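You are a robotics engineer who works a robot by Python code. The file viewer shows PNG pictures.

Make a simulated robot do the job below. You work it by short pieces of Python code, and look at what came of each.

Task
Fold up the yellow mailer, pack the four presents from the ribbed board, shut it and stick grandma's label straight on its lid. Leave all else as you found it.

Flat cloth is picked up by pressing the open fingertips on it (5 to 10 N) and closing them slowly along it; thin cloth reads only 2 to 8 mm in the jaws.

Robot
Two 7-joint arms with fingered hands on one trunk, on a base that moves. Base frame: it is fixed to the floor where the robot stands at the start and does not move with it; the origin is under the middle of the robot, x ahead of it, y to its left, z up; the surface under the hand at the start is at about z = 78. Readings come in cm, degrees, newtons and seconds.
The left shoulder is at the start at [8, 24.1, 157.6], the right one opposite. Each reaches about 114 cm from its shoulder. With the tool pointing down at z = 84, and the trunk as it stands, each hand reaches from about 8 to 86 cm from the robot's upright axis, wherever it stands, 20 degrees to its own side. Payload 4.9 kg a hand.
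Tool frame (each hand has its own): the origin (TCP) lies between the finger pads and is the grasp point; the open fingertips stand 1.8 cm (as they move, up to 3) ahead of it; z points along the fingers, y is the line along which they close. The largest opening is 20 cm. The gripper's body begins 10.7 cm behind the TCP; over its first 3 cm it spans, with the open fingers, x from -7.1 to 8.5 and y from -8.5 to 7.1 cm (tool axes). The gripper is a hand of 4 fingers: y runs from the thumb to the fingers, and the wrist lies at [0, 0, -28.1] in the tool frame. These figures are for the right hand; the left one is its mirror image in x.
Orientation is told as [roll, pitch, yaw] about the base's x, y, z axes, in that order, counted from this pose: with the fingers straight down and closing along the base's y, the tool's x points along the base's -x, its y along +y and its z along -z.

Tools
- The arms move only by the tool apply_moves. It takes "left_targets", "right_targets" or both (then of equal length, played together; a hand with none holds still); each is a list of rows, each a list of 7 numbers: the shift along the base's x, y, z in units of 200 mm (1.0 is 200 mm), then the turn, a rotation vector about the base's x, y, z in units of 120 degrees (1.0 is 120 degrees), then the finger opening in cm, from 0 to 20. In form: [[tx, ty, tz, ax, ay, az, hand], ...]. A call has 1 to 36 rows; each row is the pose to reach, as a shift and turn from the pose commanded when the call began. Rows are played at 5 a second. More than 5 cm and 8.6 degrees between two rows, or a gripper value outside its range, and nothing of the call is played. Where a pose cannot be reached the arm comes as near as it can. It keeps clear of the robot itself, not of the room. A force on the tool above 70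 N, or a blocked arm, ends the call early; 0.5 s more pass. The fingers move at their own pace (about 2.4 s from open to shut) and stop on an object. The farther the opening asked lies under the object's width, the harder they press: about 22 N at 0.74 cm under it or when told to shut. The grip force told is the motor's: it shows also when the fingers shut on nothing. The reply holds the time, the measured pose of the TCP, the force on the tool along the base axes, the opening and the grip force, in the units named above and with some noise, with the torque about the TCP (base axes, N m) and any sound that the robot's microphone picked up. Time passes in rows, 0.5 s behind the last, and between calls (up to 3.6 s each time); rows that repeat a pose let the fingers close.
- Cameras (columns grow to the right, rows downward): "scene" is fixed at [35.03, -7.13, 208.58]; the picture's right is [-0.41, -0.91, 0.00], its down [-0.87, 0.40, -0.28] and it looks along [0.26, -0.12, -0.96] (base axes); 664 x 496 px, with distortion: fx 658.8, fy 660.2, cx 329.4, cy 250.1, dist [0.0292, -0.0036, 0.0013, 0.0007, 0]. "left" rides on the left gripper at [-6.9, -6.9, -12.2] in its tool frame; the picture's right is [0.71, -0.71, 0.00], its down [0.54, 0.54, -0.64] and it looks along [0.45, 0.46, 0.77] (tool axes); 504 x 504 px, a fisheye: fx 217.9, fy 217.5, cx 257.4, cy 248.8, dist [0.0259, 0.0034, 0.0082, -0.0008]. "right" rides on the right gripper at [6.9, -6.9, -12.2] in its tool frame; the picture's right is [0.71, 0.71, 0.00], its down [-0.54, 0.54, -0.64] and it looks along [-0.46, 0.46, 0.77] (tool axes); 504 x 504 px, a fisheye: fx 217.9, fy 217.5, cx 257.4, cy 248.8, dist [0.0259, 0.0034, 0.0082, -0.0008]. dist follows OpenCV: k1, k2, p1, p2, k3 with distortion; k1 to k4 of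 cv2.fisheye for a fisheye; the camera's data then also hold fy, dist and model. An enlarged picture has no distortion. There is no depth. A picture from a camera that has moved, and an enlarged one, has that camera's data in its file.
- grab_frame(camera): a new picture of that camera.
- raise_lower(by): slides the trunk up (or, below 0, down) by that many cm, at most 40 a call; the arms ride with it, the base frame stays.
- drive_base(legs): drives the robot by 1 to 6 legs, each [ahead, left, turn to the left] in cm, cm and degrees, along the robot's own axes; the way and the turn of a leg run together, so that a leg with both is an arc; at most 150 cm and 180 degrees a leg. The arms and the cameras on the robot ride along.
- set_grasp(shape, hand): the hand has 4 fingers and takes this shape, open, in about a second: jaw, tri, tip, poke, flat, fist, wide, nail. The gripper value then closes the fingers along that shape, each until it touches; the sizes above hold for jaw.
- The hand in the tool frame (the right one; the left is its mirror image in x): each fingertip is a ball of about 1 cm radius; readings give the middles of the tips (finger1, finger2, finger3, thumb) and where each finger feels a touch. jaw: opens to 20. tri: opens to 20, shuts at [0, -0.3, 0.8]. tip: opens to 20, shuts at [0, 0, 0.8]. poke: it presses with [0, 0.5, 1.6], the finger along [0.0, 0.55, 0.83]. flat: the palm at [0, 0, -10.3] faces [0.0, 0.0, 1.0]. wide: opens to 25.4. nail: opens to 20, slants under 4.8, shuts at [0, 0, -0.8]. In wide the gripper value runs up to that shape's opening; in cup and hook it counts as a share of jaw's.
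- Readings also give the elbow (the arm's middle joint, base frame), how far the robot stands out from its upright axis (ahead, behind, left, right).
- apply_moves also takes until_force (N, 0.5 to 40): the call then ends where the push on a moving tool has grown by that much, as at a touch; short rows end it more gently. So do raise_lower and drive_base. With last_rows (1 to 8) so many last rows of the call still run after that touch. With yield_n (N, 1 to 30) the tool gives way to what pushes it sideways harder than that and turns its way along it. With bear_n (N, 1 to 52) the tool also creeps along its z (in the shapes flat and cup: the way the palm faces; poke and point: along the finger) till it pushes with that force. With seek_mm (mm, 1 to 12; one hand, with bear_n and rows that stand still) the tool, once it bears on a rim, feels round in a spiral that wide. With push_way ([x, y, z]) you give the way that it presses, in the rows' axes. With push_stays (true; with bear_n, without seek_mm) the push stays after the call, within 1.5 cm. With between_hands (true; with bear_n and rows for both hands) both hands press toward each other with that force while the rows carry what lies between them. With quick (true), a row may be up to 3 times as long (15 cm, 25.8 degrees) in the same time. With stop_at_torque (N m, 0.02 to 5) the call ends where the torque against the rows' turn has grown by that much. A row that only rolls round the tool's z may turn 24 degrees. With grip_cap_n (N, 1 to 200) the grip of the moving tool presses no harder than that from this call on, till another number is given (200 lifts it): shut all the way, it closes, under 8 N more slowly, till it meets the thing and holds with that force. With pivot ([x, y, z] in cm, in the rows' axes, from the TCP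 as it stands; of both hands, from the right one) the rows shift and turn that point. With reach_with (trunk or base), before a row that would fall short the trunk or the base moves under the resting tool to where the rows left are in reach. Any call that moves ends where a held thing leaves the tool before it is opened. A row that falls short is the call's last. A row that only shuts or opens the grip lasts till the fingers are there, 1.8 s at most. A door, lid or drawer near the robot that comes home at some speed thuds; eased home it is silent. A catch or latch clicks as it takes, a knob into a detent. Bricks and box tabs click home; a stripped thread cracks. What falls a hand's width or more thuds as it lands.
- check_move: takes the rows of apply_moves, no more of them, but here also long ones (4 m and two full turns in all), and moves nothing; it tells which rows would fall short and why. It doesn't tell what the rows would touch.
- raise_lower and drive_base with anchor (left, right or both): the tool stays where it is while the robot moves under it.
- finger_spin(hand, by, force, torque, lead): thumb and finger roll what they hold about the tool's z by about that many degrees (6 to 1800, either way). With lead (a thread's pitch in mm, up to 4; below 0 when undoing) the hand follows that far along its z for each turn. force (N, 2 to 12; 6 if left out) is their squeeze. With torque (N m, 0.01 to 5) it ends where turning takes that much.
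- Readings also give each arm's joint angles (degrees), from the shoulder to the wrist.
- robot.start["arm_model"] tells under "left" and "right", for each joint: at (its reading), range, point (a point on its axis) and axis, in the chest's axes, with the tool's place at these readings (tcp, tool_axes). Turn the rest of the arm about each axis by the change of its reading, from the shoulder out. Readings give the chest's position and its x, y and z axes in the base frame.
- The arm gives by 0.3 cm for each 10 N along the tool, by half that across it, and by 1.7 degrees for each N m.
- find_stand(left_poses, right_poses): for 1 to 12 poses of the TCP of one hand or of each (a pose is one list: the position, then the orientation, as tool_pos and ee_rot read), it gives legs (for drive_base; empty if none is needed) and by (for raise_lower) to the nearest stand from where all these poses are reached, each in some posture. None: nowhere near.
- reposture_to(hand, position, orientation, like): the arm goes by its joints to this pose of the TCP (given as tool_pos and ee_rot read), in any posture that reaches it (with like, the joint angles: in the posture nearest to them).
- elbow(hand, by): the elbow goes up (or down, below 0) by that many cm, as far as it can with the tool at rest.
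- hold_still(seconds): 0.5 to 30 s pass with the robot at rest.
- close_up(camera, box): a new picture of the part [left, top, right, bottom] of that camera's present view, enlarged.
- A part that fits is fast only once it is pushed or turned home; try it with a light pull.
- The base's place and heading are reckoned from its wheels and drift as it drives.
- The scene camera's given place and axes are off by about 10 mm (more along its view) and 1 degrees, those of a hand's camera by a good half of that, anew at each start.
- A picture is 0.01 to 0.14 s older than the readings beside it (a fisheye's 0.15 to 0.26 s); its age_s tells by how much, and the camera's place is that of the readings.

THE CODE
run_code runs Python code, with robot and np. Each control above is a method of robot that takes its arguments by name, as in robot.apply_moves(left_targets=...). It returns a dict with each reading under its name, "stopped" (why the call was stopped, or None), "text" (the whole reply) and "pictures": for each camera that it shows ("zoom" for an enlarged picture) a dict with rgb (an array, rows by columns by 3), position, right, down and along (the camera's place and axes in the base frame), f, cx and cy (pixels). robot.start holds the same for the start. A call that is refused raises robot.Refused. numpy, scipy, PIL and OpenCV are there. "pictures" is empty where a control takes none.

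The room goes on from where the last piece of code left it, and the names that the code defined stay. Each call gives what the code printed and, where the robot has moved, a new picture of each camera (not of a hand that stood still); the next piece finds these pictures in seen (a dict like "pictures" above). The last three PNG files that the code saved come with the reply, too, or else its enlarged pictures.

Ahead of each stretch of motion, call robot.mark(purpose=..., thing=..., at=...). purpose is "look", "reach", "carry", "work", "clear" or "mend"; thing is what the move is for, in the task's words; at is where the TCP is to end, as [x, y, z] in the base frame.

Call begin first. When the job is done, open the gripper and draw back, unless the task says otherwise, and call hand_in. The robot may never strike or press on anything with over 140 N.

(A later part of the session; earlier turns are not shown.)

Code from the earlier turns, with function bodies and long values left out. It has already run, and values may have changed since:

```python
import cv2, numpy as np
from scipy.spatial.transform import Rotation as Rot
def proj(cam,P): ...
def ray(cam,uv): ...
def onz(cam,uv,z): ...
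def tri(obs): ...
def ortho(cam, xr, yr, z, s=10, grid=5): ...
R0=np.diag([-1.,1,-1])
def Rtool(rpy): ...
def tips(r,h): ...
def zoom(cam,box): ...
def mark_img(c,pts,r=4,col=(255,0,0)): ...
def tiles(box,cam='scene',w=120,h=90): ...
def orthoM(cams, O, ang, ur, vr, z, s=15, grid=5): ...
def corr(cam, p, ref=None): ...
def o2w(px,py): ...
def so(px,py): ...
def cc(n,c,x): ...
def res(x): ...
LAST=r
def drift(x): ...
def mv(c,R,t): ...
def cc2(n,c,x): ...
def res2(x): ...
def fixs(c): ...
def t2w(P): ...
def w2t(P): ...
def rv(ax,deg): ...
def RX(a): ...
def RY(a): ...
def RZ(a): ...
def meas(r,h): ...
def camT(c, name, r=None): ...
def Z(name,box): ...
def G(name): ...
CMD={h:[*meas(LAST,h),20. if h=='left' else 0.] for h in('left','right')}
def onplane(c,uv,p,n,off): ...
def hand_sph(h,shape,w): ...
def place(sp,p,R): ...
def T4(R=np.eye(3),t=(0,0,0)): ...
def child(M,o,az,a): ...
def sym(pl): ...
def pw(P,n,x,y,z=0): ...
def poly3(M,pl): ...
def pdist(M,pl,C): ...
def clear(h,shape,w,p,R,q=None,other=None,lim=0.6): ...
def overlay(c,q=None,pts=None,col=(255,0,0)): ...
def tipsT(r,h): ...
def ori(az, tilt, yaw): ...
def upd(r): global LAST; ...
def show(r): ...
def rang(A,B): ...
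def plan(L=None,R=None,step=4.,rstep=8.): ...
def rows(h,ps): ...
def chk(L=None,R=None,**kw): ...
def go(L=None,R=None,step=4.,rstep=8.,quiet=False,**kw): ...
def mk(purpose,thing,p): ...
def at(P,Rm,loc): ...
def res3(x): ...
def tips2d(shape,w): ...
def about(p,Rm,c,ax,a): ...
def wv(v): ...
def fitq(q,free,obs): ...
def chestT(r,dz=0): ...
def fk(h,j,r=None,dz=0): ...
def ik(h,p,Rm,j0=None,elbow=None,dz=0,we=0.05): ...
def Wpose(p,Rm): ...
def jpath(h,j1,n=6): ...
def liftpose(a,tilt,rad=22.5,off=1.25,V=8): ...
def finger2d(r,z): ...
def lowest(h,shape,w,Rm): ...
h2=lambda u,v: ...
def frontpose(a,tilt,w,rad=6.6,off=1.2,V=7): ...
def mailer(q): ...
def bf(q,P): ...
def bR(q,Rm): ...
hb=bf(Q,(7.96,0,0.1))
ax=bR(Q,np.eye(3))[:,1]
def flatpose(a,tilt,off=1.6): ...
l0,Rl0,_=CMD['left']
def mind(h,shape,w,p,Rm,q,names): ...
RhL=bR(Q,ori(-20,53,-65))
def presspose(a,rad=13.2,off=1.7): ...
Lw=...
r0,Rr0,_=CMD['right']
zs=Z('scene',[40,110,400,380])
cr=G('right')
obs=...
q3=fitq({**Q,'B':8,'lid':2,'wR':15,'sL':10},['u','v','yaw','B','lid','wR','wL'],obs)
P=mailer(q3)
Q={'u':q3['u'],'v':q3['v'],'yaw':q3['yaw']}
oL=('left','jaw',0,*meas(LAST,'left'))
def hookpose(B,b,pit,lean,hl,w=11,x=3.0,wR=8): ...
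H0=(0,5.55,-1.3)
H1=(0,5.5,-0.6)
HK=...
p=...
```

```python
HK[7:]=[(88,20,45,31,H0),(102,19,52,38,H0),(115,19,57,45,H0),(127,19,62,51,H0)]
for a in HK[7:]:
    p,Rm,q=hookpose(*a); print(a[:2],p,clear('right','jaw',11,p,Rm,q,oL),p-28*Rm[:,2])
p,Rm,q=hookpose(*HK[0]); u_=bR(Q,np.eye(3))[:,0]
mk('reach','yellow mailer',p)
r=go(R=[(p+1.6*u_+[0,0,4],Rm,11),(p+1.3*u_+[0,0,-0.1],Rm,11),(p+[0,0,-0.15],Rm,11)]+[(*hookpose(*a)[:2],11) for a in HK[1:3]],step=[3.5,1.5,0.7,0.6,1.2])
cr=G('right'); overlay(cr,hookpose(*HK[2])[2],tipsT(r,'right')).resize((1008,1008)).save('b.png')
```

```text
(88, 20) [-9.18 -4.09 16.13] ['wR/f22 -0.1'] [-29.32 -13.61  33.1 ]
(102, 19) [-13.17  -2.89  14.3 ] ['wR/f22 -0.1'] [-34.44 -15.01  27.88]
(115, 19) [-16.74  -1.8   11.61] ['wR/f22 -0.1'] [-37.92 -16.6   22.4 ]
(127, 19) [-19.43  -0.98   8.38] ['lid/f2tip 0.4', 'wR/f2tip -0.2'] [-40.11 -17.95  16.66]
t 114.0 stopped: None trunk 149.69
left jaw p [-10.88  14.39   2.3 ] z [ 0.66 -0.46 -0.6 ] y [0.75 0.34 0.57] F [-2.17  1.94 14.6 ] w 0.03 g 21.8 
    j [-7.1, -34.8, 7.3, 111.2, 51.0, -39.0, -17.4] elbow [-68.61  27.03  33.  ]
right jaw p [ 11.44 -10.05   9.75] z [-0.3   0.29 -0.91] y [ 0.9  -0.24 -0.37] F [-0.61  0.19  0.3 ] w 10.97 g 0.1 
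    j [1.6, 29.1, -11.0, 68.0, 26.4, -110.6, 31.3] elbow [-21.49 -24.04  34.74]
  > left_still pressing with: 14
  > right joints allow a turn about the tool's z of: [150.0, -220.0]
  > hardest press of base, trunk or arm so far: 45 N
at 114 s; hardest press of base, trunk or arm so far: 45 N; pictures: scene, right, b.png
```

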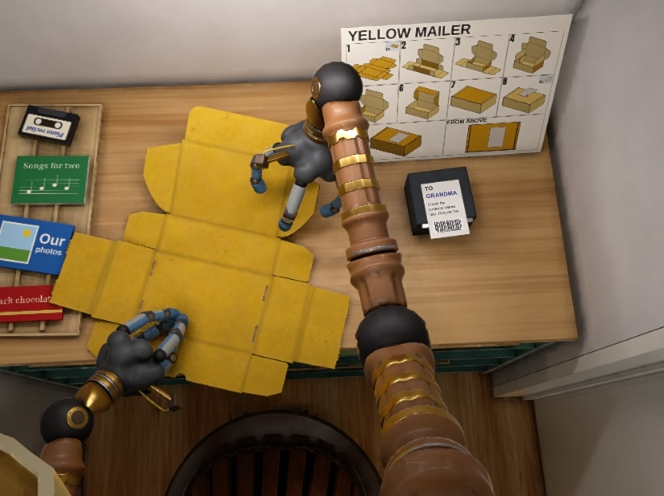

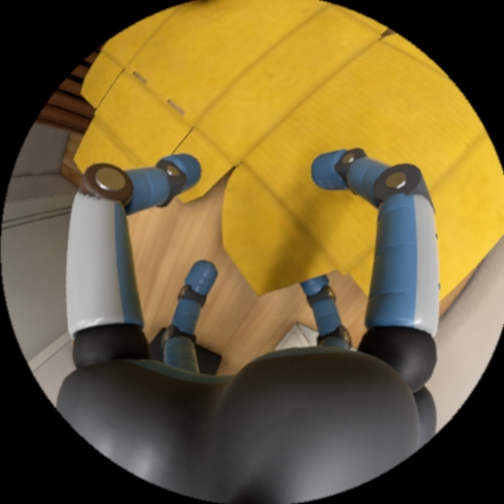

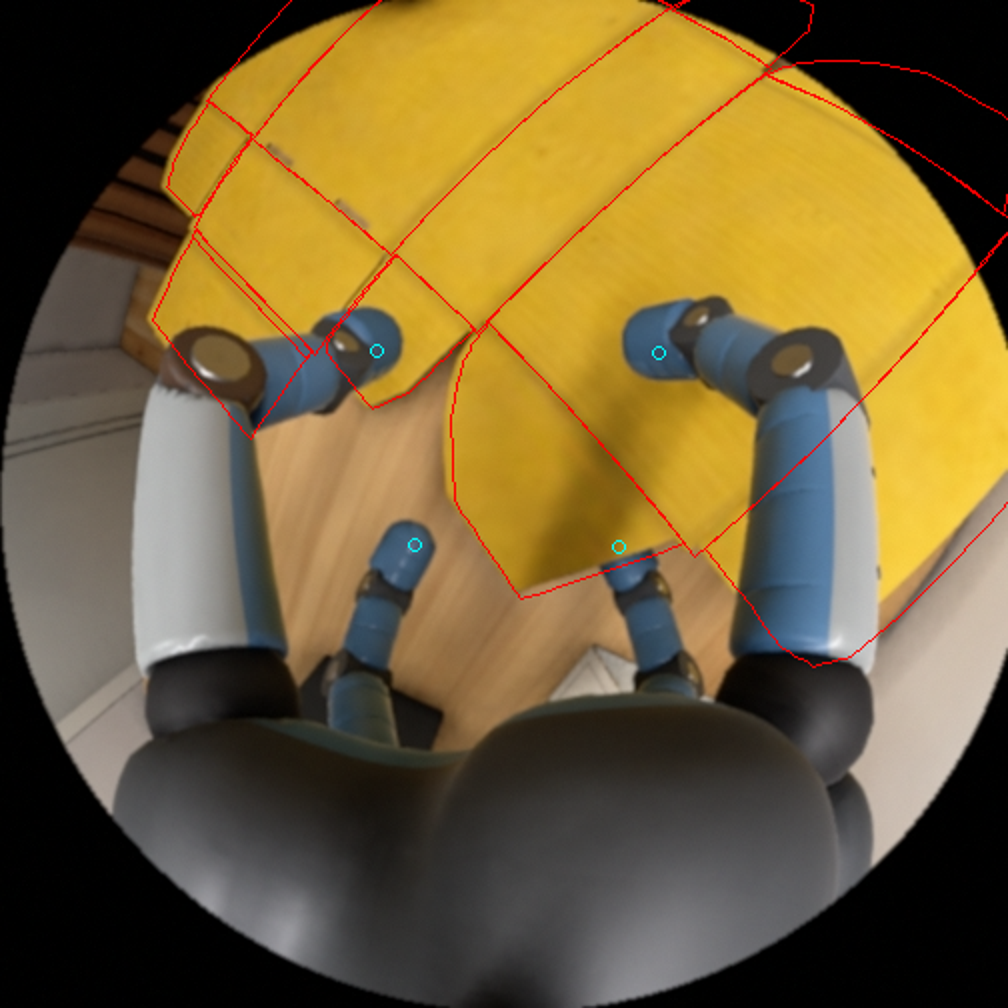

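```python
H2=(0,5.5,-1.6)
HK=[a[:4]+(H2,) for a in HK]
mk('work','yellow mailer',hookpose(*HK[-1])[0])
r=go(R=[(*hookpose(*a)[:2],11) for a in HK[3:]],step=2.5)
zs=Z('scene',[40,160,400,430]); overlay(zs,hookpose(*HK[-1])[2]).resize((1328,996)).save('a.png')
```

```text
t 118.8 stopped: None trunk 149.88
left jaw p [-10.87  14.38   2.28] z [ 0.66 -0.46 -0.6 ] y [0.75 0.33 0.57] F [-1.87  0.66 14.3 ] w 0.03 g 22.2 
    j [-7.2, -34.5, 7.4, 111.0, 51.1, -39.1, -17.5] elbow [-68.6   27.07  32.38]
right jaw p [-19.01  -0.73   8.49] z [ 0.74  0.61 -0.29] y [ 0.45 -0.12  0.88] F [-0.02 -0.76  0.9 ] w 10.98 g 0.0 
    j [-40.6, -42.5, -0.6, 110.3, 19.8, 5.5, 2.8] elbow [-67.43 -42.04  35.99]
  > left_still pressing with: 14
  > right joints allow a turn about the tool's z of: [220.0, -260.0]
  > hardest press of base, trunk or arm so far: 45 N
at 119 s; hardest press of base, trunk or arm so far: 45 N; pictures: scene, right, a.png
```

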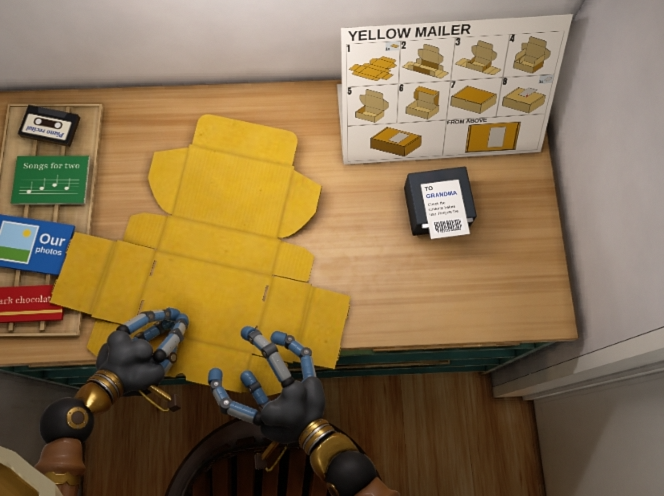

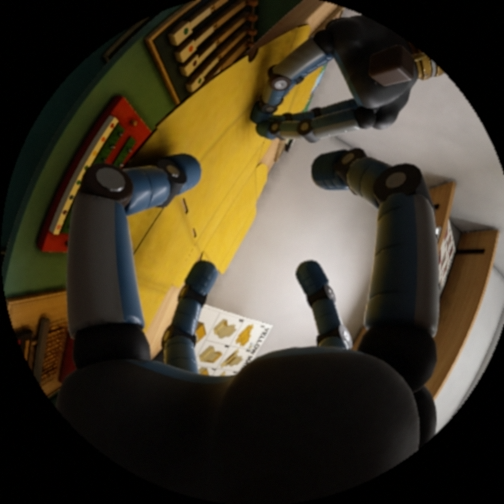

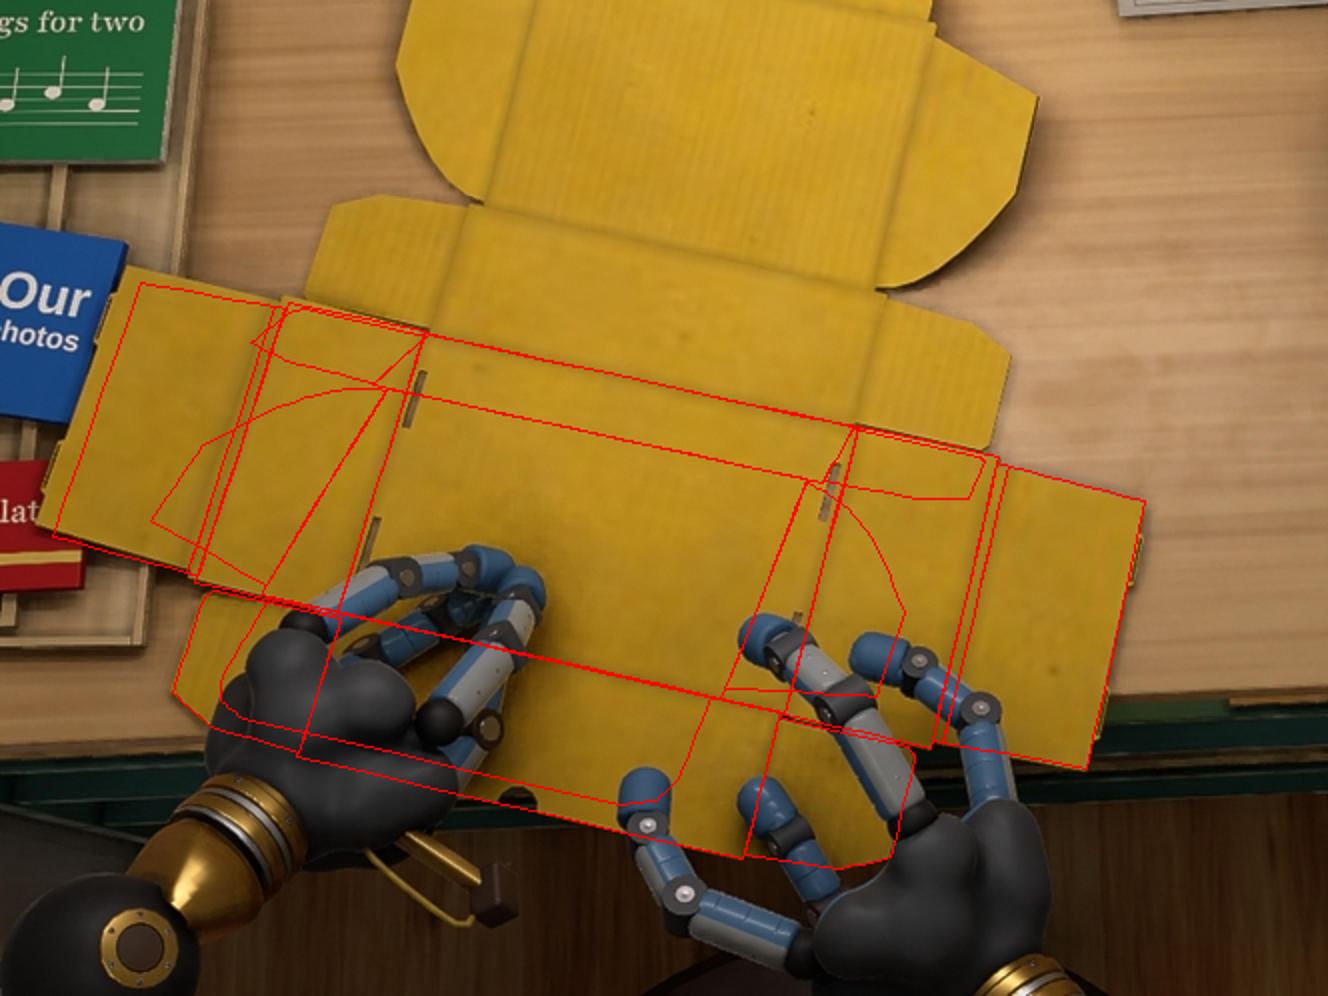

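```python
qq=fitq({**q3,'B':12,'lid':17},['B','lid','wR'],[(cr,('wR',6.95,12.5),h2(518,590)),(cr,('wR',6.95,6.8),h2(446,492)),(cr,('lid',15.6,-11.4),h2(681,545)),(cr,('eBR',7.55,6.05),h2(370,405)),(cr,('B',7.87,-12.2),h2(472,332)),(cr,('wR',0,.2),h2(486,327))])
zs=Z('scene',[100,90,400,315]); overlay(zs,{**q3,'B':4,'lid':10}).resize((1328,996)).save('a.png')
```

```text
{'B': 7.97, 'lid': 20.35, 'wR': 21.38} rms 2.93
at 119 s; hardest press of base, trunk or arm so far: 45 N; pictures: a.png
```

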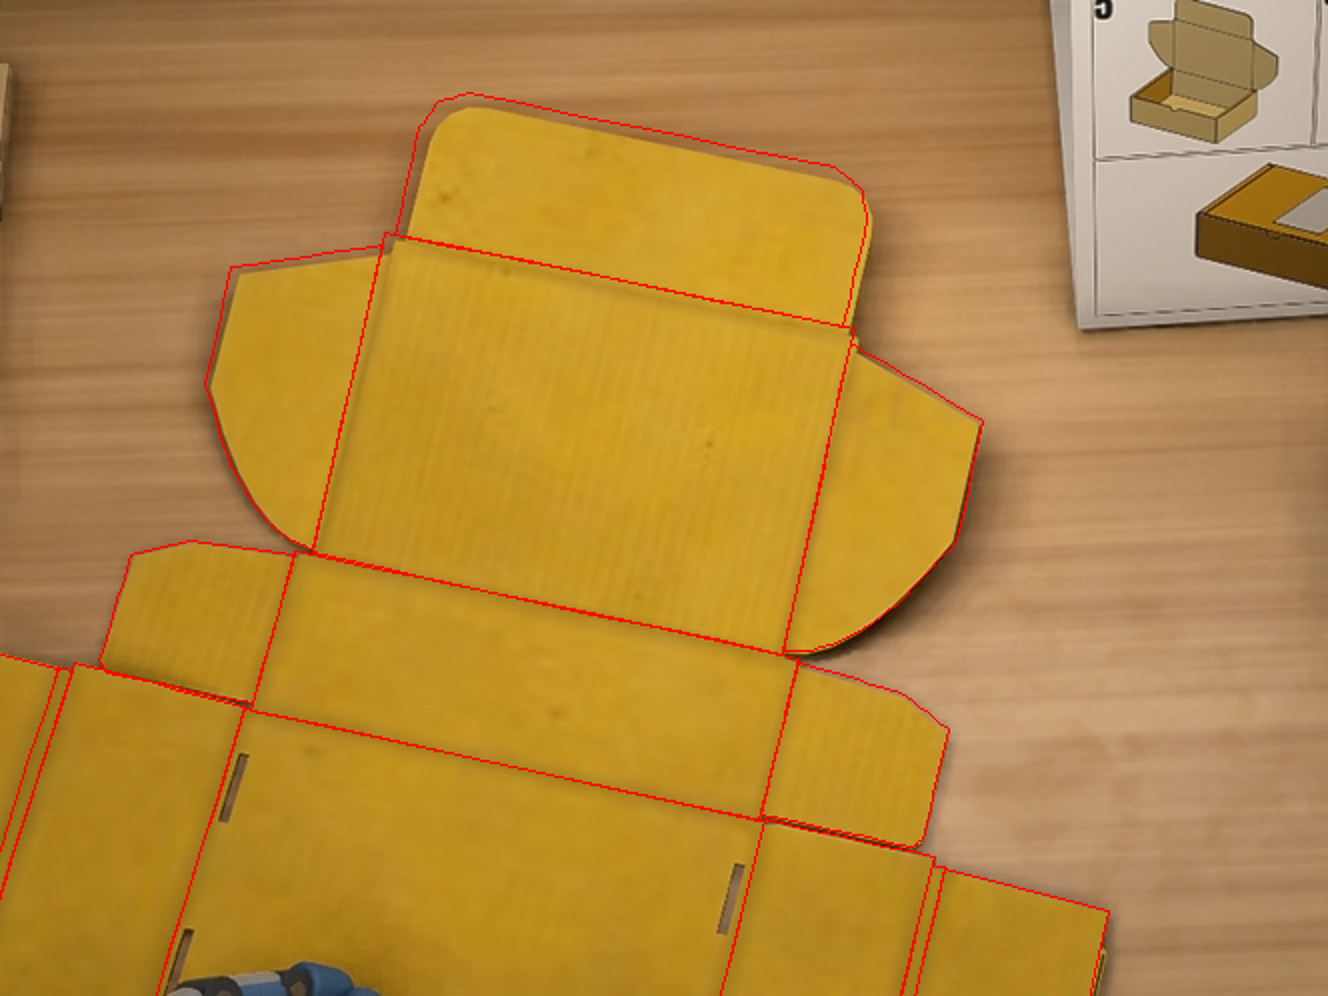

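```python
def forkR(rho,gam,opt=1):
    e1=np.array([np.cos(np.radians(rho)),0,np.sin(np.radians(rho))]); e2=np.array([-e1[2],0,e1[0]]); z=np.array([0,1.,0])
    c,d=(e2,e1) if opt==1 else (e1,-e2)
    Rm=RX(-gam)@np.stack([(c+d)/2**.5,(d-c)/2**.5,z],1); return Rm,RX(-gam)@e1,RX(-gam)@e2
WF=9.4
def forkpose(P,rho,gam,opt=1):
    Rm,e1,e2=forkR(rho,gam,opt); s=(WF/2+1)/2**.5
    return bf(Q,np.array(P)+s*e1+s*e2-0.8*Rm[:,2]),bR(Q,Rm)
def lidpt(B,b,al,V=-9.8,off=1.25): return pw(mailer({'u':0,'v':0,'B':B,'lid':b}),'lid',al,V,-off)
FK=[((20.3,-21,1.45),8,25,4,7),((20.3,-16,1.4),10,25,4,7),((19.9,-11.5,2.0),17,24,10,14),(lidpt(25,14,3),33,21,25,14),(lidpt(45,12,1.8),48,14,45,12),(lidpt(70,8,1.0),57,8,70,8),(lidpt(95,-3,0.7),60,7,95,-3),(lidpt(118,-25,0.6),61,7,118,-25),(lidpt(136,-40,0.6),63,8,136,-40)]
RhL2=bR(Q,ori(-35,42,-80)); pL2=at(bf(Q,(-1.5,3.0,1.7)),RhL2,(0,0,0.8)); oL=('left','jaw',0,pL2,RhL2)
for opt in(1,2):
    j=None
    for P_,rho,gam,B,b in FK:
        p,Rm=forkpose(P_,rho,gam,opt); q={**Q,'B':B,'lid':b,'wR':12}
        if opt==1: print(B,np.array(P_),clear('right','jaw',WF,p,Rm,q,oL,lim=0.5),clear(*oL,q,lim=-0.1),'wrist',p-28*Rm[:,2])
    p,Rm=forkpose(*FK[0][:3],opt); print(rang(Rm,CMD['right'][1]))
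    chk(R=[(p+[-8,-3,10],Rm,WF)]+[(*forkpose(*a[:3],opt),WF) for a in FK])
```

```text
4 [ 20.3  -21.     1.45] ['table/f3tip 0.5'] [] wrist [  5.08 -40.67  17.75]
4 [ 20.3 -16.    1.4] ['table/f3tip 0.4', 'wR/f22 -0.1', 'wR/f32 -0.2'] [] wrist [  6.24 -35.75  17.8 ]
10 [ 19.9 -11.5   2. ] ['lid/f3tip 0.2', 'wR/f32 -0.2'] [] wrist [  6.41 -31.28  18.31]
25 [18.15 -9.8   4.31] ['lid/f32 -0.3', 'wR/f20 0.0', 'wR/f32 -0.3'] [] wrist [  3.57 -29.4   19.83]
45 [15.51 -9.8   6.44] ['lid/f32 -0.0', 'wR/f32 -0.0'] [] wrist [ -0.86 -29.95  18.93]
70 [12.06 -9.8   8.15] ['B/f32 0.2', 'eBR/f32 0.3', 'lid/f32 0.1', 'wR/f32 0.1'] [] wrist [ -5.35 -29.96  17.68]
95 [ 8.5  -9.8   8.61] ['B/f32 0.0', 'eBR/f32 0.1', 'lid/f12 -0.0', 'lid/f32 0.1', 'wR/f10 -0.1', 'wR/f32 0.0'] [] wrist [ -9.11 -29.12  17.59]
118 [ 5.51 -9.8   7.65] ['B/f32 -0.1', 'eBR/f31 -0.2', 'lid/f12 -0.0', 'lid/f32 0.1', 'wR/f10 -0.2', 'wR/f32 0.0'] [] wrist [-12.09 -28.32  16.6 ]
136 [ 3.52 -9.8   6.24] ['B/f32 -0.2', 'eBR/f31 -0.7', 'lid/f12 -0.2', 'lid/f32 0.1', 'wR/f11 -0.3', 'wR/f32 0.0'] [] wrist [-14.16 -27.61  15.62]
96.27065205329178
every row is in reach
right fingertips at the last pose, as now bent (base frame): [[64.3, -2.4, 95.6], [70.5, -7.7, 91.4], [66.5, -6.2, 83.3], [60.3, -0.8, 87.5]]
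178.5987095065705
right hand would fall short: row 12, 13, 14, 15, 16, 17, 18, 19 (row 12: joint 5, 7 at its end (1 is at the shoulder); short by 1.5 cm and 103.0 degrees; another posture of the arm reaches the last pose; with reach_with the robot looks for a place from which the rows are in reach)
right fingertips at the last pose, as now bent (base frame): [[70.6, -7.8, 91.5], [66.5, -6.1, 83.4], [60.3, -0.8, 87.5], [64.3, -2.4, 95.6]]
at 119 s; hardest press of base, trunk or arm so far: 45 N; pictures: scene
```

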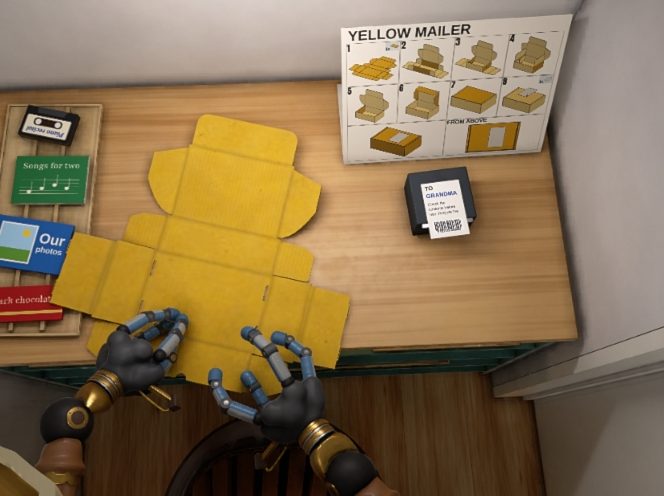

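```python
OBS={'disp':(np.array([11.2,-39.6,3.6]),np.array([6.2,6.6,3.6]),-5),'label':(np.array([8,-39.3,7.4]),np.array([6,3.9,0.2]),-5)}
def obst(h,shape,w,p,Rm):
    sp,nm=hand_sph(h,shape,w); C,r=place(sp,p,Rm); o={}
    for n,(c,hs,a) in OBS.items():
        L=np.abs((C-c)@RZ(-a))-hs; o[n]=round(float((np.linalg.norm(np.maximum(L,0),axis=1)+np.minimum(L.max(1),0)-r).min()),1)
    d=np.array([26,0,-15.7]);d=d/np.linalg.norm(d); s=-(C-[22.3,0,0])@d
    o['card']=round(float((np.hypot(np.maximum(s,0),np.maximum(C[:,1]+20.2,0))-r).min()),1); return o
FK[0]=((20.3,-20.3,1.45),8,28,4,7); FK[1]=((20.3,-16,1.4),10,27,4,7); FK[-1]=(lidpt(137,-40,0.6),63,10,137,-40)
p0,Rm0=forkpose(*FK[0][:3]); print(obst('right','jaw',WF,p0,Rm0))
r0,Rr0,_=CMD['right']; l0,Rl0,_=CMD['left']
Rmid=Rot.from_rotvec(0.5*Rot.from_matrix(Rm0@Rr0.T).as_rotvec()).as_matrix()@Rr0
Rw=[(np.array([-8,-9,15]),Rmid,10.5),(p0+[-2,0,8],Rm0,WF),(p0,Rm0,WF)]
Lw=[(l0+[0.3,-0.2,1.5],Rl0,0),(pL2+[0,0,1.2],RhL2,0),(pL2+[0,0,0.25],RhL2,0)]
pl=plan(Lw,Rw,step=2); q={**Q,'B':4,'lid':7,'wR':13}
for a,b in zip(pl['left'],pl['right']):
    c=clear('right','jaw',b[2],b[0],b[1],q,('left','jaw',a[2],a[0],a[1]),lim=0.8); o=obst('right','jaw',b[2],b[0],b[1])
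    if c or min(o.values())<2.5: print(b[0],c,o)
```

```text
{'disp': 1.9, 'label': 3.7, 'card': 5.6}
[ 11.92 -15.27   5.84] ['table/f3tip 0.4'] {'disp': 1.9, 'label': 3.7, 'card': 5.6}
at 119 s; hardest press of base, trunk or arm so far: 45 N; pictures: none, as the robot has not moved
```

```python
mk('mend','yellow mailer',p0)
r=go(L=Lw,R=Rw,step=[4,4,2],quiet=True)
p=CMD['left'][0].copy()
r=go(L=[(p,RhL2,0)]*4,bear_n=20,push_way=[0,0,-1],push_stays=True)
cr=G('right'); overlay(cr,q,tipsT(r,'right')).resize((1008,1008)).save('b.png')
```

```text
t 123.7 stopped: None trunk 149.88
left jaw p [-7.2  12.98  2.35] z [ 0.44 -0.52 -0.74] y [0.88 0.06 0.48] F [-4.51 -0.28 20.5 ] w 0.03 g 21.7 
    j [-11.9, -23.8, 11.8, 110.5, 40.3, -61.4, -14.4] elbow [-60.43  27.52  29.48]
right jaw p [ 10.17 -15.43  11.19] z [ 0.23  0.85 -0.47] y [ 0.7  -0.48 -0.53] F [ 0.04 -0.63  1.4 ] w 9.36 g 0.0 
    j [-106.0, -32.4, 88.0, 81.0, 95.6, -61.4, 42.4] elbow [-36.26 -45.94  33.81]
  > left_mean force: [-2.28, 1.85, 14.99]
  > left_still pressing with: 20
  > right_mean force: [0.27, -0.13, 0.33]
  > left joints allow a turn about the tool's z of: [260.0, -110.0]
  > hardest press of base, trunk or arm so far: 45 N
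at 124 s; hardest press of base, trunk or arm so far: 45 N; pictures: scene, right, left, b.png
```

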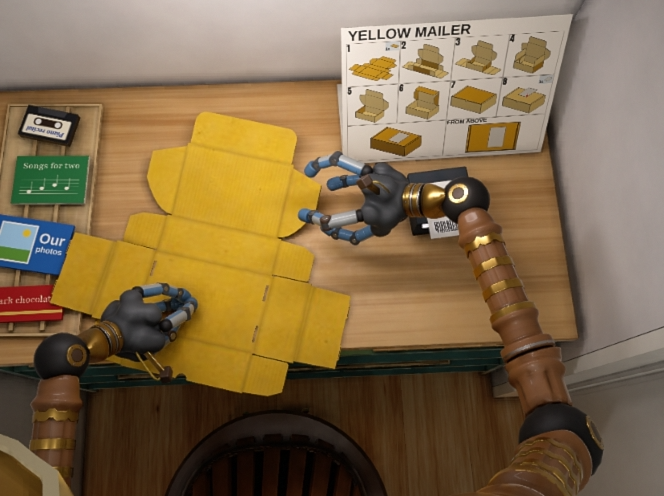

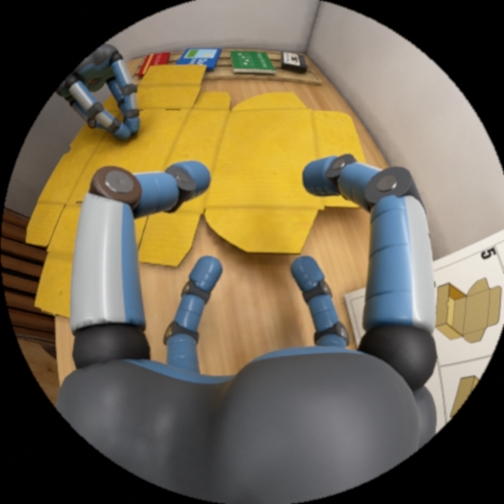

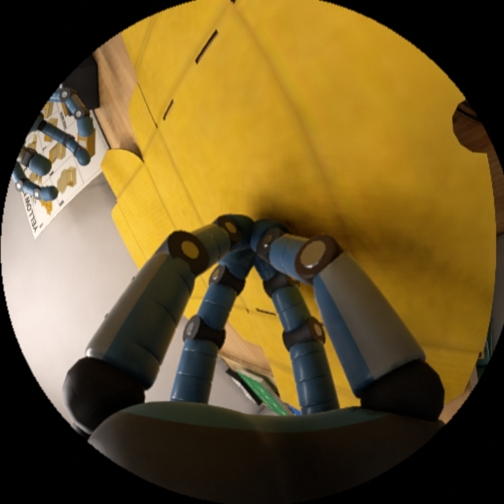

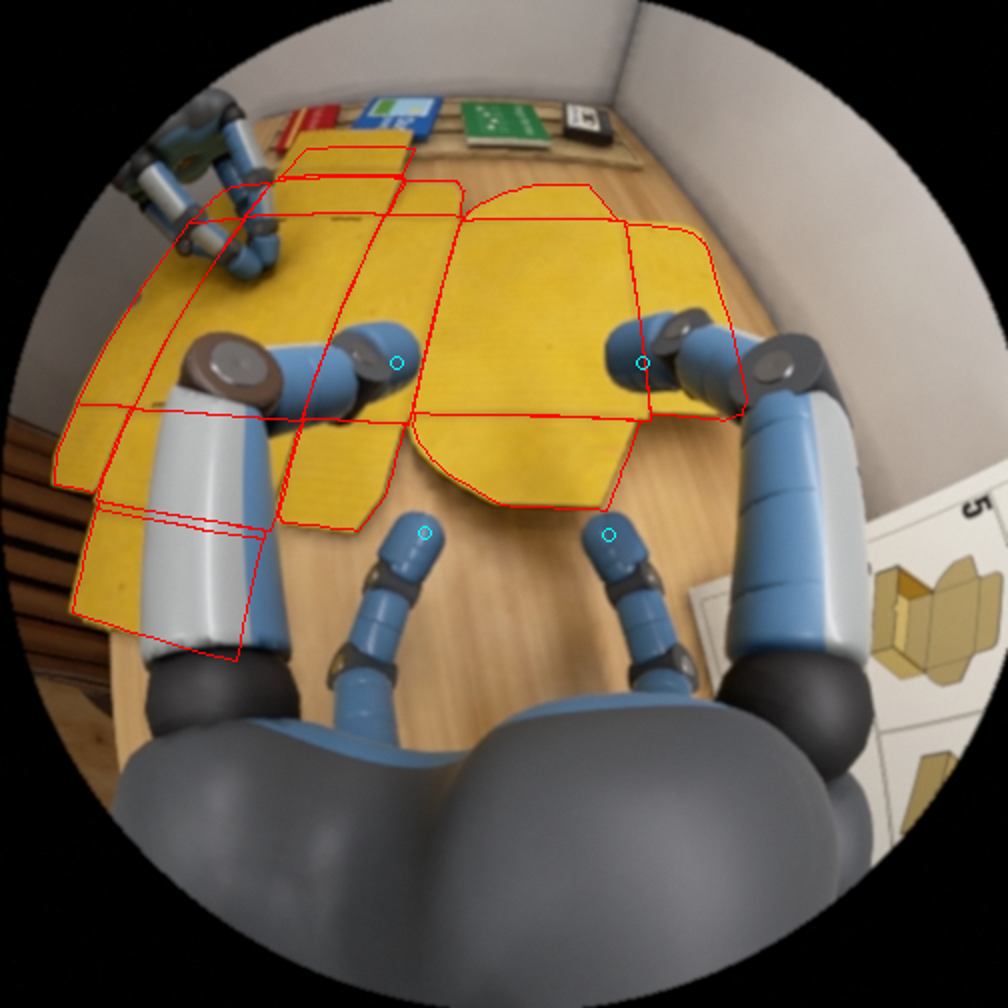

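```python
jc=np.array(LAST['right_joint angles'])
jt,e,el=ik('right',p0+[-2,0,7],Rm0,j0=[30,30,-40,70,60,-70,0],elbow=np.array([-27,-34,32])); print(jt,e,el); jpath('right',jt,7)
r0,Rr0,_=CMD['right']
for d in([-10,0,8],[-18,0,10],[-18,6,12]):
    ja,e,el=ik('right',r0+d,Rr0,j0=jc,we=0); print(d,ja,e,el)
    jb,e,el=ik('right',r0+d,Rr0,j0=[10,0,-10,100,60,-70,0],elbow=np.array([-46,-26,27])); print('   ',jb,e,el)
```

```text
[ 56.12  12.92 -48.93  82.82  71.33 -84.24  41.85] 0.03923515264114309 [-37.39 -33.    29.  ]
   [  9.77 -15.3   11.47] [ 0.23  0.85 -0.47] elb [-36.5  -46.03  34.14]
   [ -3.94 -13.51   1.52] [ 0.17  0.87 -0.45] elb [-46.65 -41.87  30.64]
   [-10.06  -4.87   0.09] [ 0.15  0.92 -0.35] elb [-51.24 -34.14  28.33]
   [-7.29  2.67  4.27] [ 0.16  0.96 -0.24] elb [-49.83 -27.07  27.21]
   [ 0.33  3.76 10.02] [ 0.18  0.96 -0.21] elb [-44.61 -24.09  27.11]
   [ 7.51 -2.73 13.6 ] [ 0.21  0.93 -0.29] elb [-39.26 -26.48  27.79]
   [  9.95 -15.27  12.84] [ 0.23  0.85 -0.47] elb [-37.39 -33.    29.  ]
[-10, 0, 8] [-84.2  -38.54  68.95 105.24  92.78 -59.2   54.8 ] 0.0001724240051414109 [-45.91 -51.21  36.04]
    [ -3.68  -2.6   23.15 105.25  64.26 -99.57  46.64] 0.0031715394837728765 [-45.17 -25.75  27.11]
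[-18, 0, 10] [-73.94 -46.88  56.31 116.87  94.03 -52.91  56.3 ] 0.0002248422858050573 [-52.35 -55.07  39.68]
    [  15.8   -11.55    7.57  116.85   65.81 -103.85   47.38] 0.02276856062115042 [-51.94 -23.42  27.3 ]
[-18, 6, 12] [-77.6  -44.85  54.92 121.59  85.46 -49.58  66.62] 0.000282385093663918 [-50.16 -54.14  38.55]
    [  6.28 -13.79   7.61 121.56  64.51 -96.64  53.87] 0.029050418603776194 [-53.73 -24.06  27.52]
at 124 s; hardest press of base, trunk or arm so far: 45 N; pictures: none, as the robot has not moved
```

```python
mk('mend','yellow mailer',r0+[-17,1,8])
r=go(R=[(r0+[-17,1,8],Rr0,WF)],step=4.5)
r=robot.elbow(hand='right',by=-13); upd(r); show(r)
chk(R=[(p0+[-2,0,7],Rm0,WF)]+[(*forkpose(*a[:3]),WF) for a in FK])
```

```text
t 125.8 stopped: None trunk 149.73
left jaw p [-7.19 12.98  2.35] z [ 0.44 -0.52 -0.74] y [0.88 0.06 0.48] F [-3.85 -0.88 18.7 ] w 0.03 g 22.0 
    j [-11.9, -23.7, 11.9, 110.6, 40.2, -61.6, -14.2] elbow [-60.53  27.52  29.19]
right jaw p [ -6.86 -14.6   18.98] z [ 0.23  0.85 -0.47] y [ 0.7  -0.48 -0.53] F [-0.8   0.11 -0.6 ] w 9.36 g 0.1 
    j [-69.3, -39.4, 56.4, 114.3, 89.0, -59.5, 55.0] elbow [-53.16 -50.48  35.75]
  > left_still pressing with: 20
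  > right joints allow a turn about the tool's z of: [110.0, -220.0]
  > hardest press of base, trunk or arm so far: 45 N
t 129.4 stopped: None trunk 149.67
left jaw p [-7.18 12.98  2.34] z [ 0.43 -0.52 -0.74] y [0.88 0.05 0.48] F [-3.87 -1.1  19.4 ] w 0.03 g 21.9 
    j [-11.9, -23.7, 11.8, 110.5, 40.3, -61.5, -14.3] elbow [-60.62  27.72  29.12]
right jaw p [ -6.87 -14.46  18.97] z [ 0.23  0.85 -0.47] y [ 0.7  -0.48 -0.53] F [-0.09 -0.04  0.1 ] w 9.36 g 0.2 
    j [2.1, -12.3, 17.2, 114.4, 66.8, -98.4, 46.7] elbow [-52.76 -25.13  27.35]
  > left_still pressing with: 20
  > right hand out of reach, approached as far as the arm can: row 1
  > hardest press of base, trunk or arm so far: 45 N
every row is in reach
right fingertips at the last pose, as now bent (base frame): [[65.0, -2.3, 95.0], [70.3, -7.1, 91.4], [66.6, -5.9, 84.4], [61.3, -1.1, 88.0]]
at 129 s; hardest press of base, trunk or arm so far: 45 N; pictures: scene, right
```

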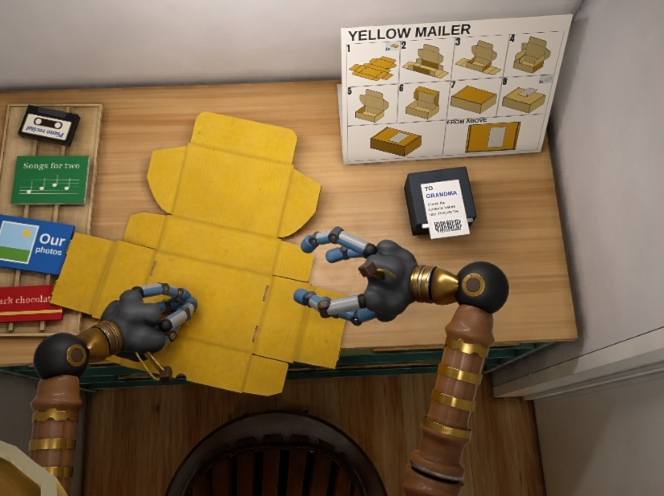

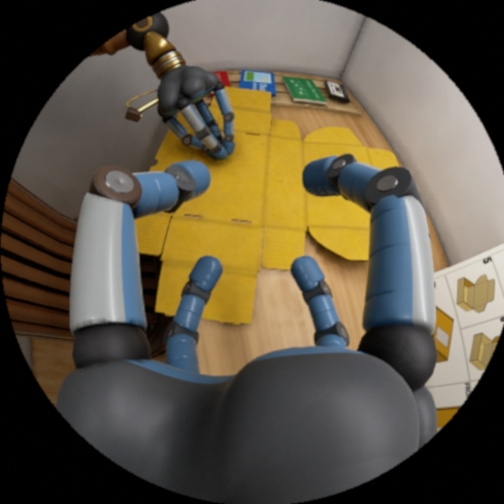

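```python
def go(L=None,R=None,step=4.,rstep=8.,quiet=False,check=True,**kw):
    pl=plan(L,R,step,rstep); n=len(next(iter(pl.values()))); nc=int(np.ceil(n/36)); sz=int(np.ceil(n/nc))
    for i in range(0,n,sz):
        a={h+'_targets':rows(h,ps[i:i+sz]) for h,ps in pl.items()}
        if check:
            t=robot.check_move(**a)['text']
            if 'fall short' in t: raise RuntimeError(t)
        r=robot.apply_moves(**a,**kw); upd(r)
        for h,ps in pl.items(): CMD[h][2]=ps[i:i+sz][-1][2]
        bad=any(s in r['text'] for s in('out of reach','leant','short'))
        if bad or (r['stopped'] and 'until_force' not in kw):
            show(r); raise RuntimeError('stopped')
        if r['stopped']: break
    if not quiet: show(r)
    return r
mk('reach','yellow mailer',p0)
r=go(R=[(p0+[-2,0,7],Rm0,WF),(p0,Rm0,WF)],step=[4,2])
cr=Z('right',[130,110,390,370]); overlay(cr,q,tipsT(r,'right')).resize((1008,1008)).save('b.png'); print(tipsT(r,'right'))
```

```text
t 132.2 stopped: None trunk 149.74
left jaw p [-7.17 12.97  2.34] z [ 0.44 -0.51 -0.74] y [0.88 0.06 0.48] F [-4.7  -0.36 19.8 ] w 0.03 g 21.9 
    j [-11.9, -23.8, 11.8, 110.6, 40.1, -61.5, -14.2] elbow [-60.62  27.72  29.12]
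right jaw p [ 11.98 -15.16   5.98] z [ 0.23  0.85 -0.47] y [ 0.69 -0.48 -0.53] F [-0.17 -0.39 -0.4 ] w 9.36 g 0.0 
    j [2.9, 13.3, 17.0, 69.4, 57.7, -89.6, 28.5] elbow [-32.63 -26.39  29.16]
  > left_still pressing with: 20
  > right joints allow a turn about the tool's z of: [140.0, -200.0]
  > hardest press of base, trunk or arm so far: 45 N
[[ 16.04 -13.28   9.61]
 [ 16.09 -17.22   2.56]
 [  8.23 -15.6    1.68]
 [  8.18 -11.8    8.66]]
at 132 s; hardest press of base, trunk or arm so far: 45 N; pictures: scene, right, b.png
```

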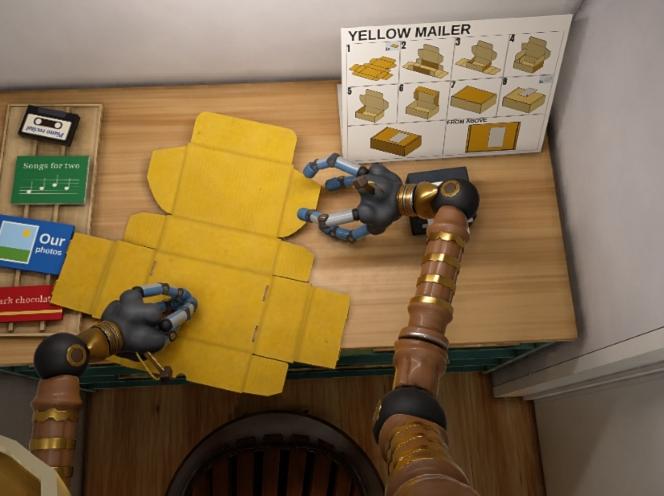

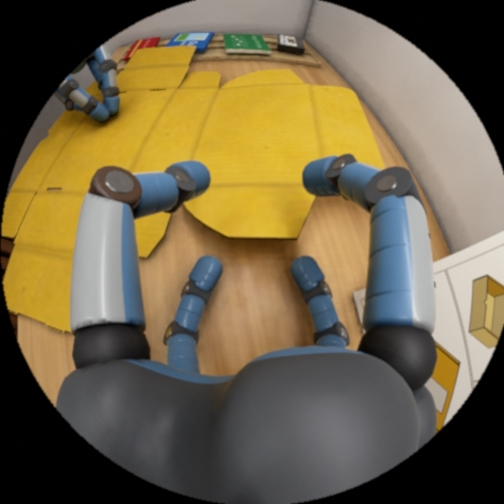

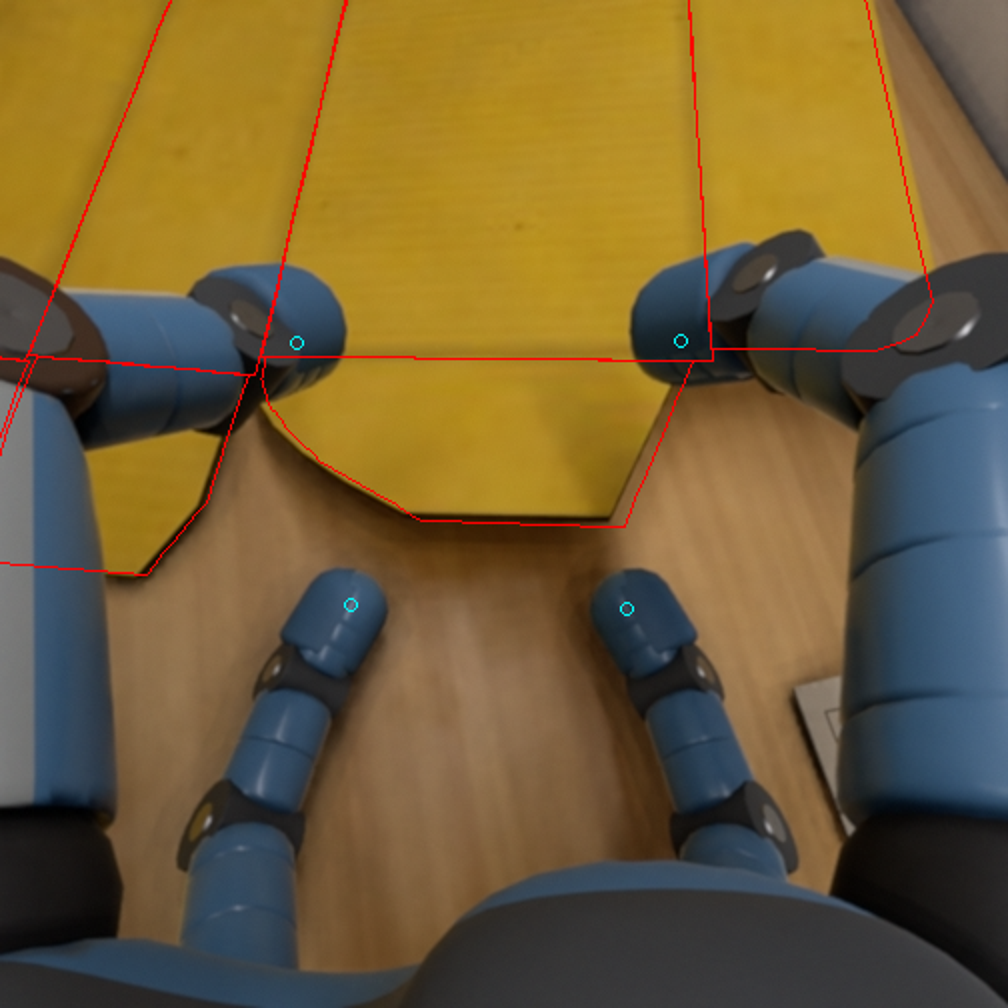

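```python
FK[1]=((20.4,-16,1.25),7,27,4,7)
mk('work','yellow mailer',forkpose(*FK[-1][:3])[0])
r=go(R=[(*forkpose((20.4,-19,1.25),6,28),WF)]+[(*forkpose(*a[:3]),WF) for a in FK[1:5]],step=[1,1,1.1,1.2,1.4],rstep=5)
q={**Q,'B':45,'lid':12,'wR':12}
cr=G('right'); overlay(cr,q,tipsT(r,'right')).resize((1008,1008)).save('b.png'); overlay(G('left'),q).resize((1008,1008)).save('a.png')
```

```text
t 136.2 stopped: None trunk 149.75
left jaw p [-7.17 12.98  2.33] z [ 0.43 -0.52 -0.74] y [0.88 0.06 0.48] F [-5.14 -0.32 20.7 ] w 0.03 g 22.0 
    j [-11.9, -23.7, 11.8, 110.6, 40.1, -61.5, -14.2] elbow [-60.62  27.72  29.12]
right jaw p [ 6.22 -3.77 12.21] z [ 0.25  0.94 -0.25] y [ 0.97 -0.25  0.06] F [ 0.87 -1.38 -0.5 ] w 9.32 g 0.0 
    j [-5.5, 1.9, 13.1, 82.7, 75.9, -81.5, -6.9] elbow [-41.4  -24.74  27.3 ]
  > left_still pressing with: 20
  > right_touch: [-, -, [-5.28, -0.54, 0.75], -]
  > right joints allow a turn about the tool's z of: [170.0, -160.0]
  > hardest press of base, trunk or arm so far: 45 N
at 136 s; hardest press of base, trunk or arm so far: 45 N; pictures: scene, right, b.png, a.png
```

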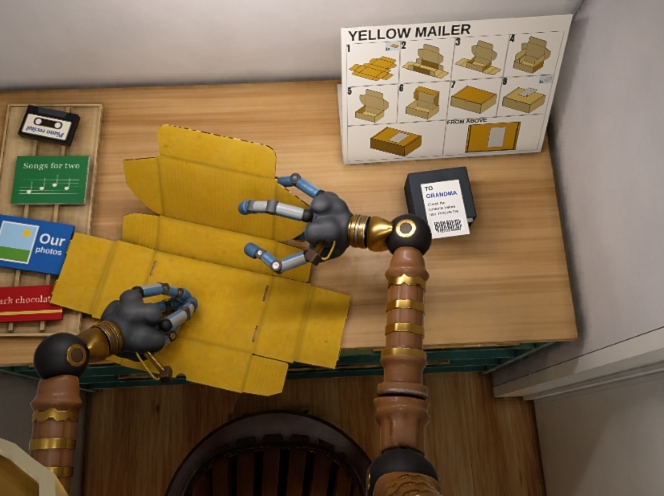

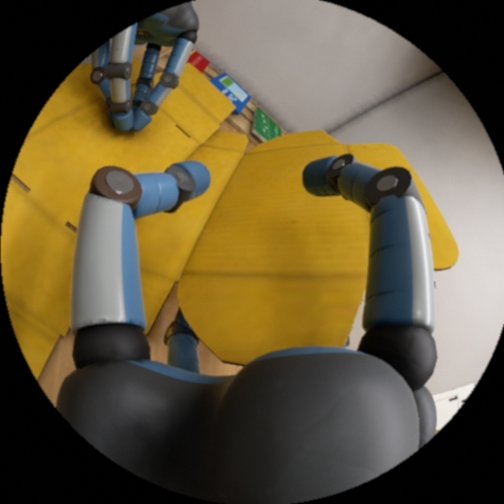

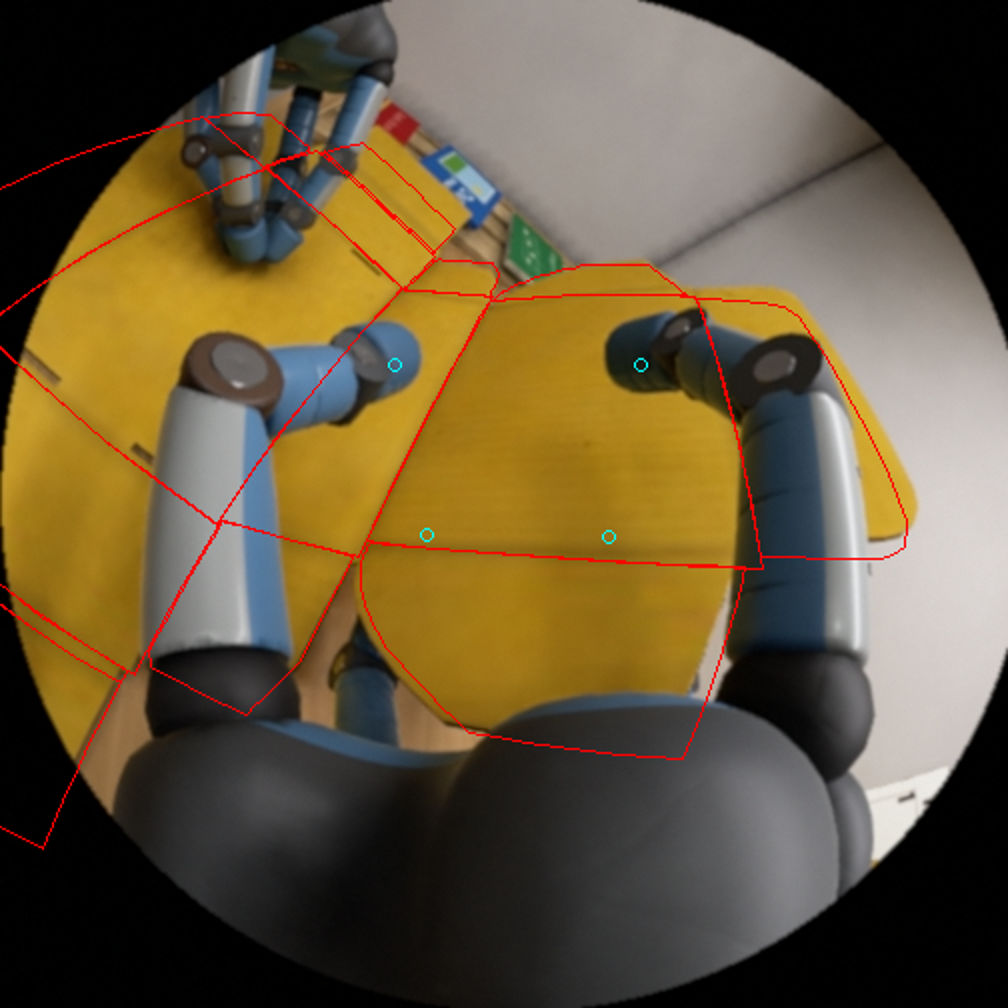

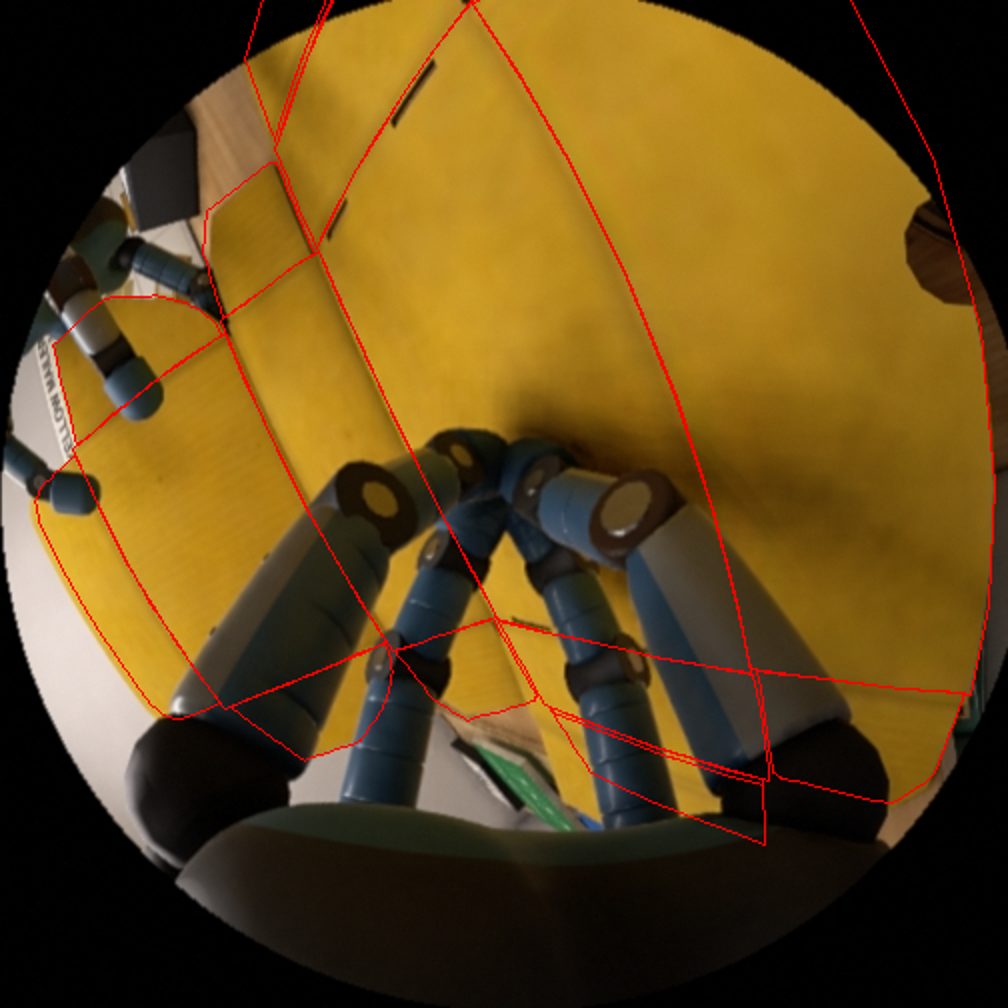

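```python
r=go(R=[(*forkpose(*a[:3]),WF) for a in FK[5:]]+[(*forkpose(*FK[-1][:3]),WF)]*2,step=1.1,rstep=5)
q={**Q,'B':137,'lid':-40,'wR':10}
cr=G('right'); overlay(cr,q,tipsT(r,'right')).resize((1008,1008)).save('b.png'); overlay(G('left'),q).resize((1008,1008)).save('a.png')
```

```text
t 139.9 stopped: None trunk 149.74
left jaw p [-7.17 12.98  2.33] z [ 0.44 -0.52 -0.74] y [0.88 0.05 0.48] F [-4.46 -0.15 19.7 ] w 0.03 g 22.3 
    j [-11.9, -23.7, 11.7, 110.5, 40.1, -61.4, -14.2] elbow [-60.62  27.72  29.12]
right jaw p [-6.57 -0.7  12.03] z [ 0.25  0.95 -0.17] y [ 0.93 -0.19  0.32] F [ 3.43 -0.25  6.8 ] w 9.33 g 0.0 
    j [-7.1, -14.5, 9.0, 95.0, 84.5, -76.0, -26.2] elbow [-53.95 -26.05  27.38]
  > left_mean force: [-3.71, 1.04, 19.46]
  > left_still pressing with: 20
  > right_mean force: [4.72, -1.95, 5.8]
  > right_touch: [[5.49, 0.78, 0.83], -, [-7.97, -0.87, -1.58], -]
  > right joints allow a turn about the tool's z of: [190.0, -140.0]
  > hardest press of base, trunk or arm so far: 45 N
at 140 s; hardest press of base, trunk or arm so far: 45 N; pictures: scene, right, b.png, a.png
```

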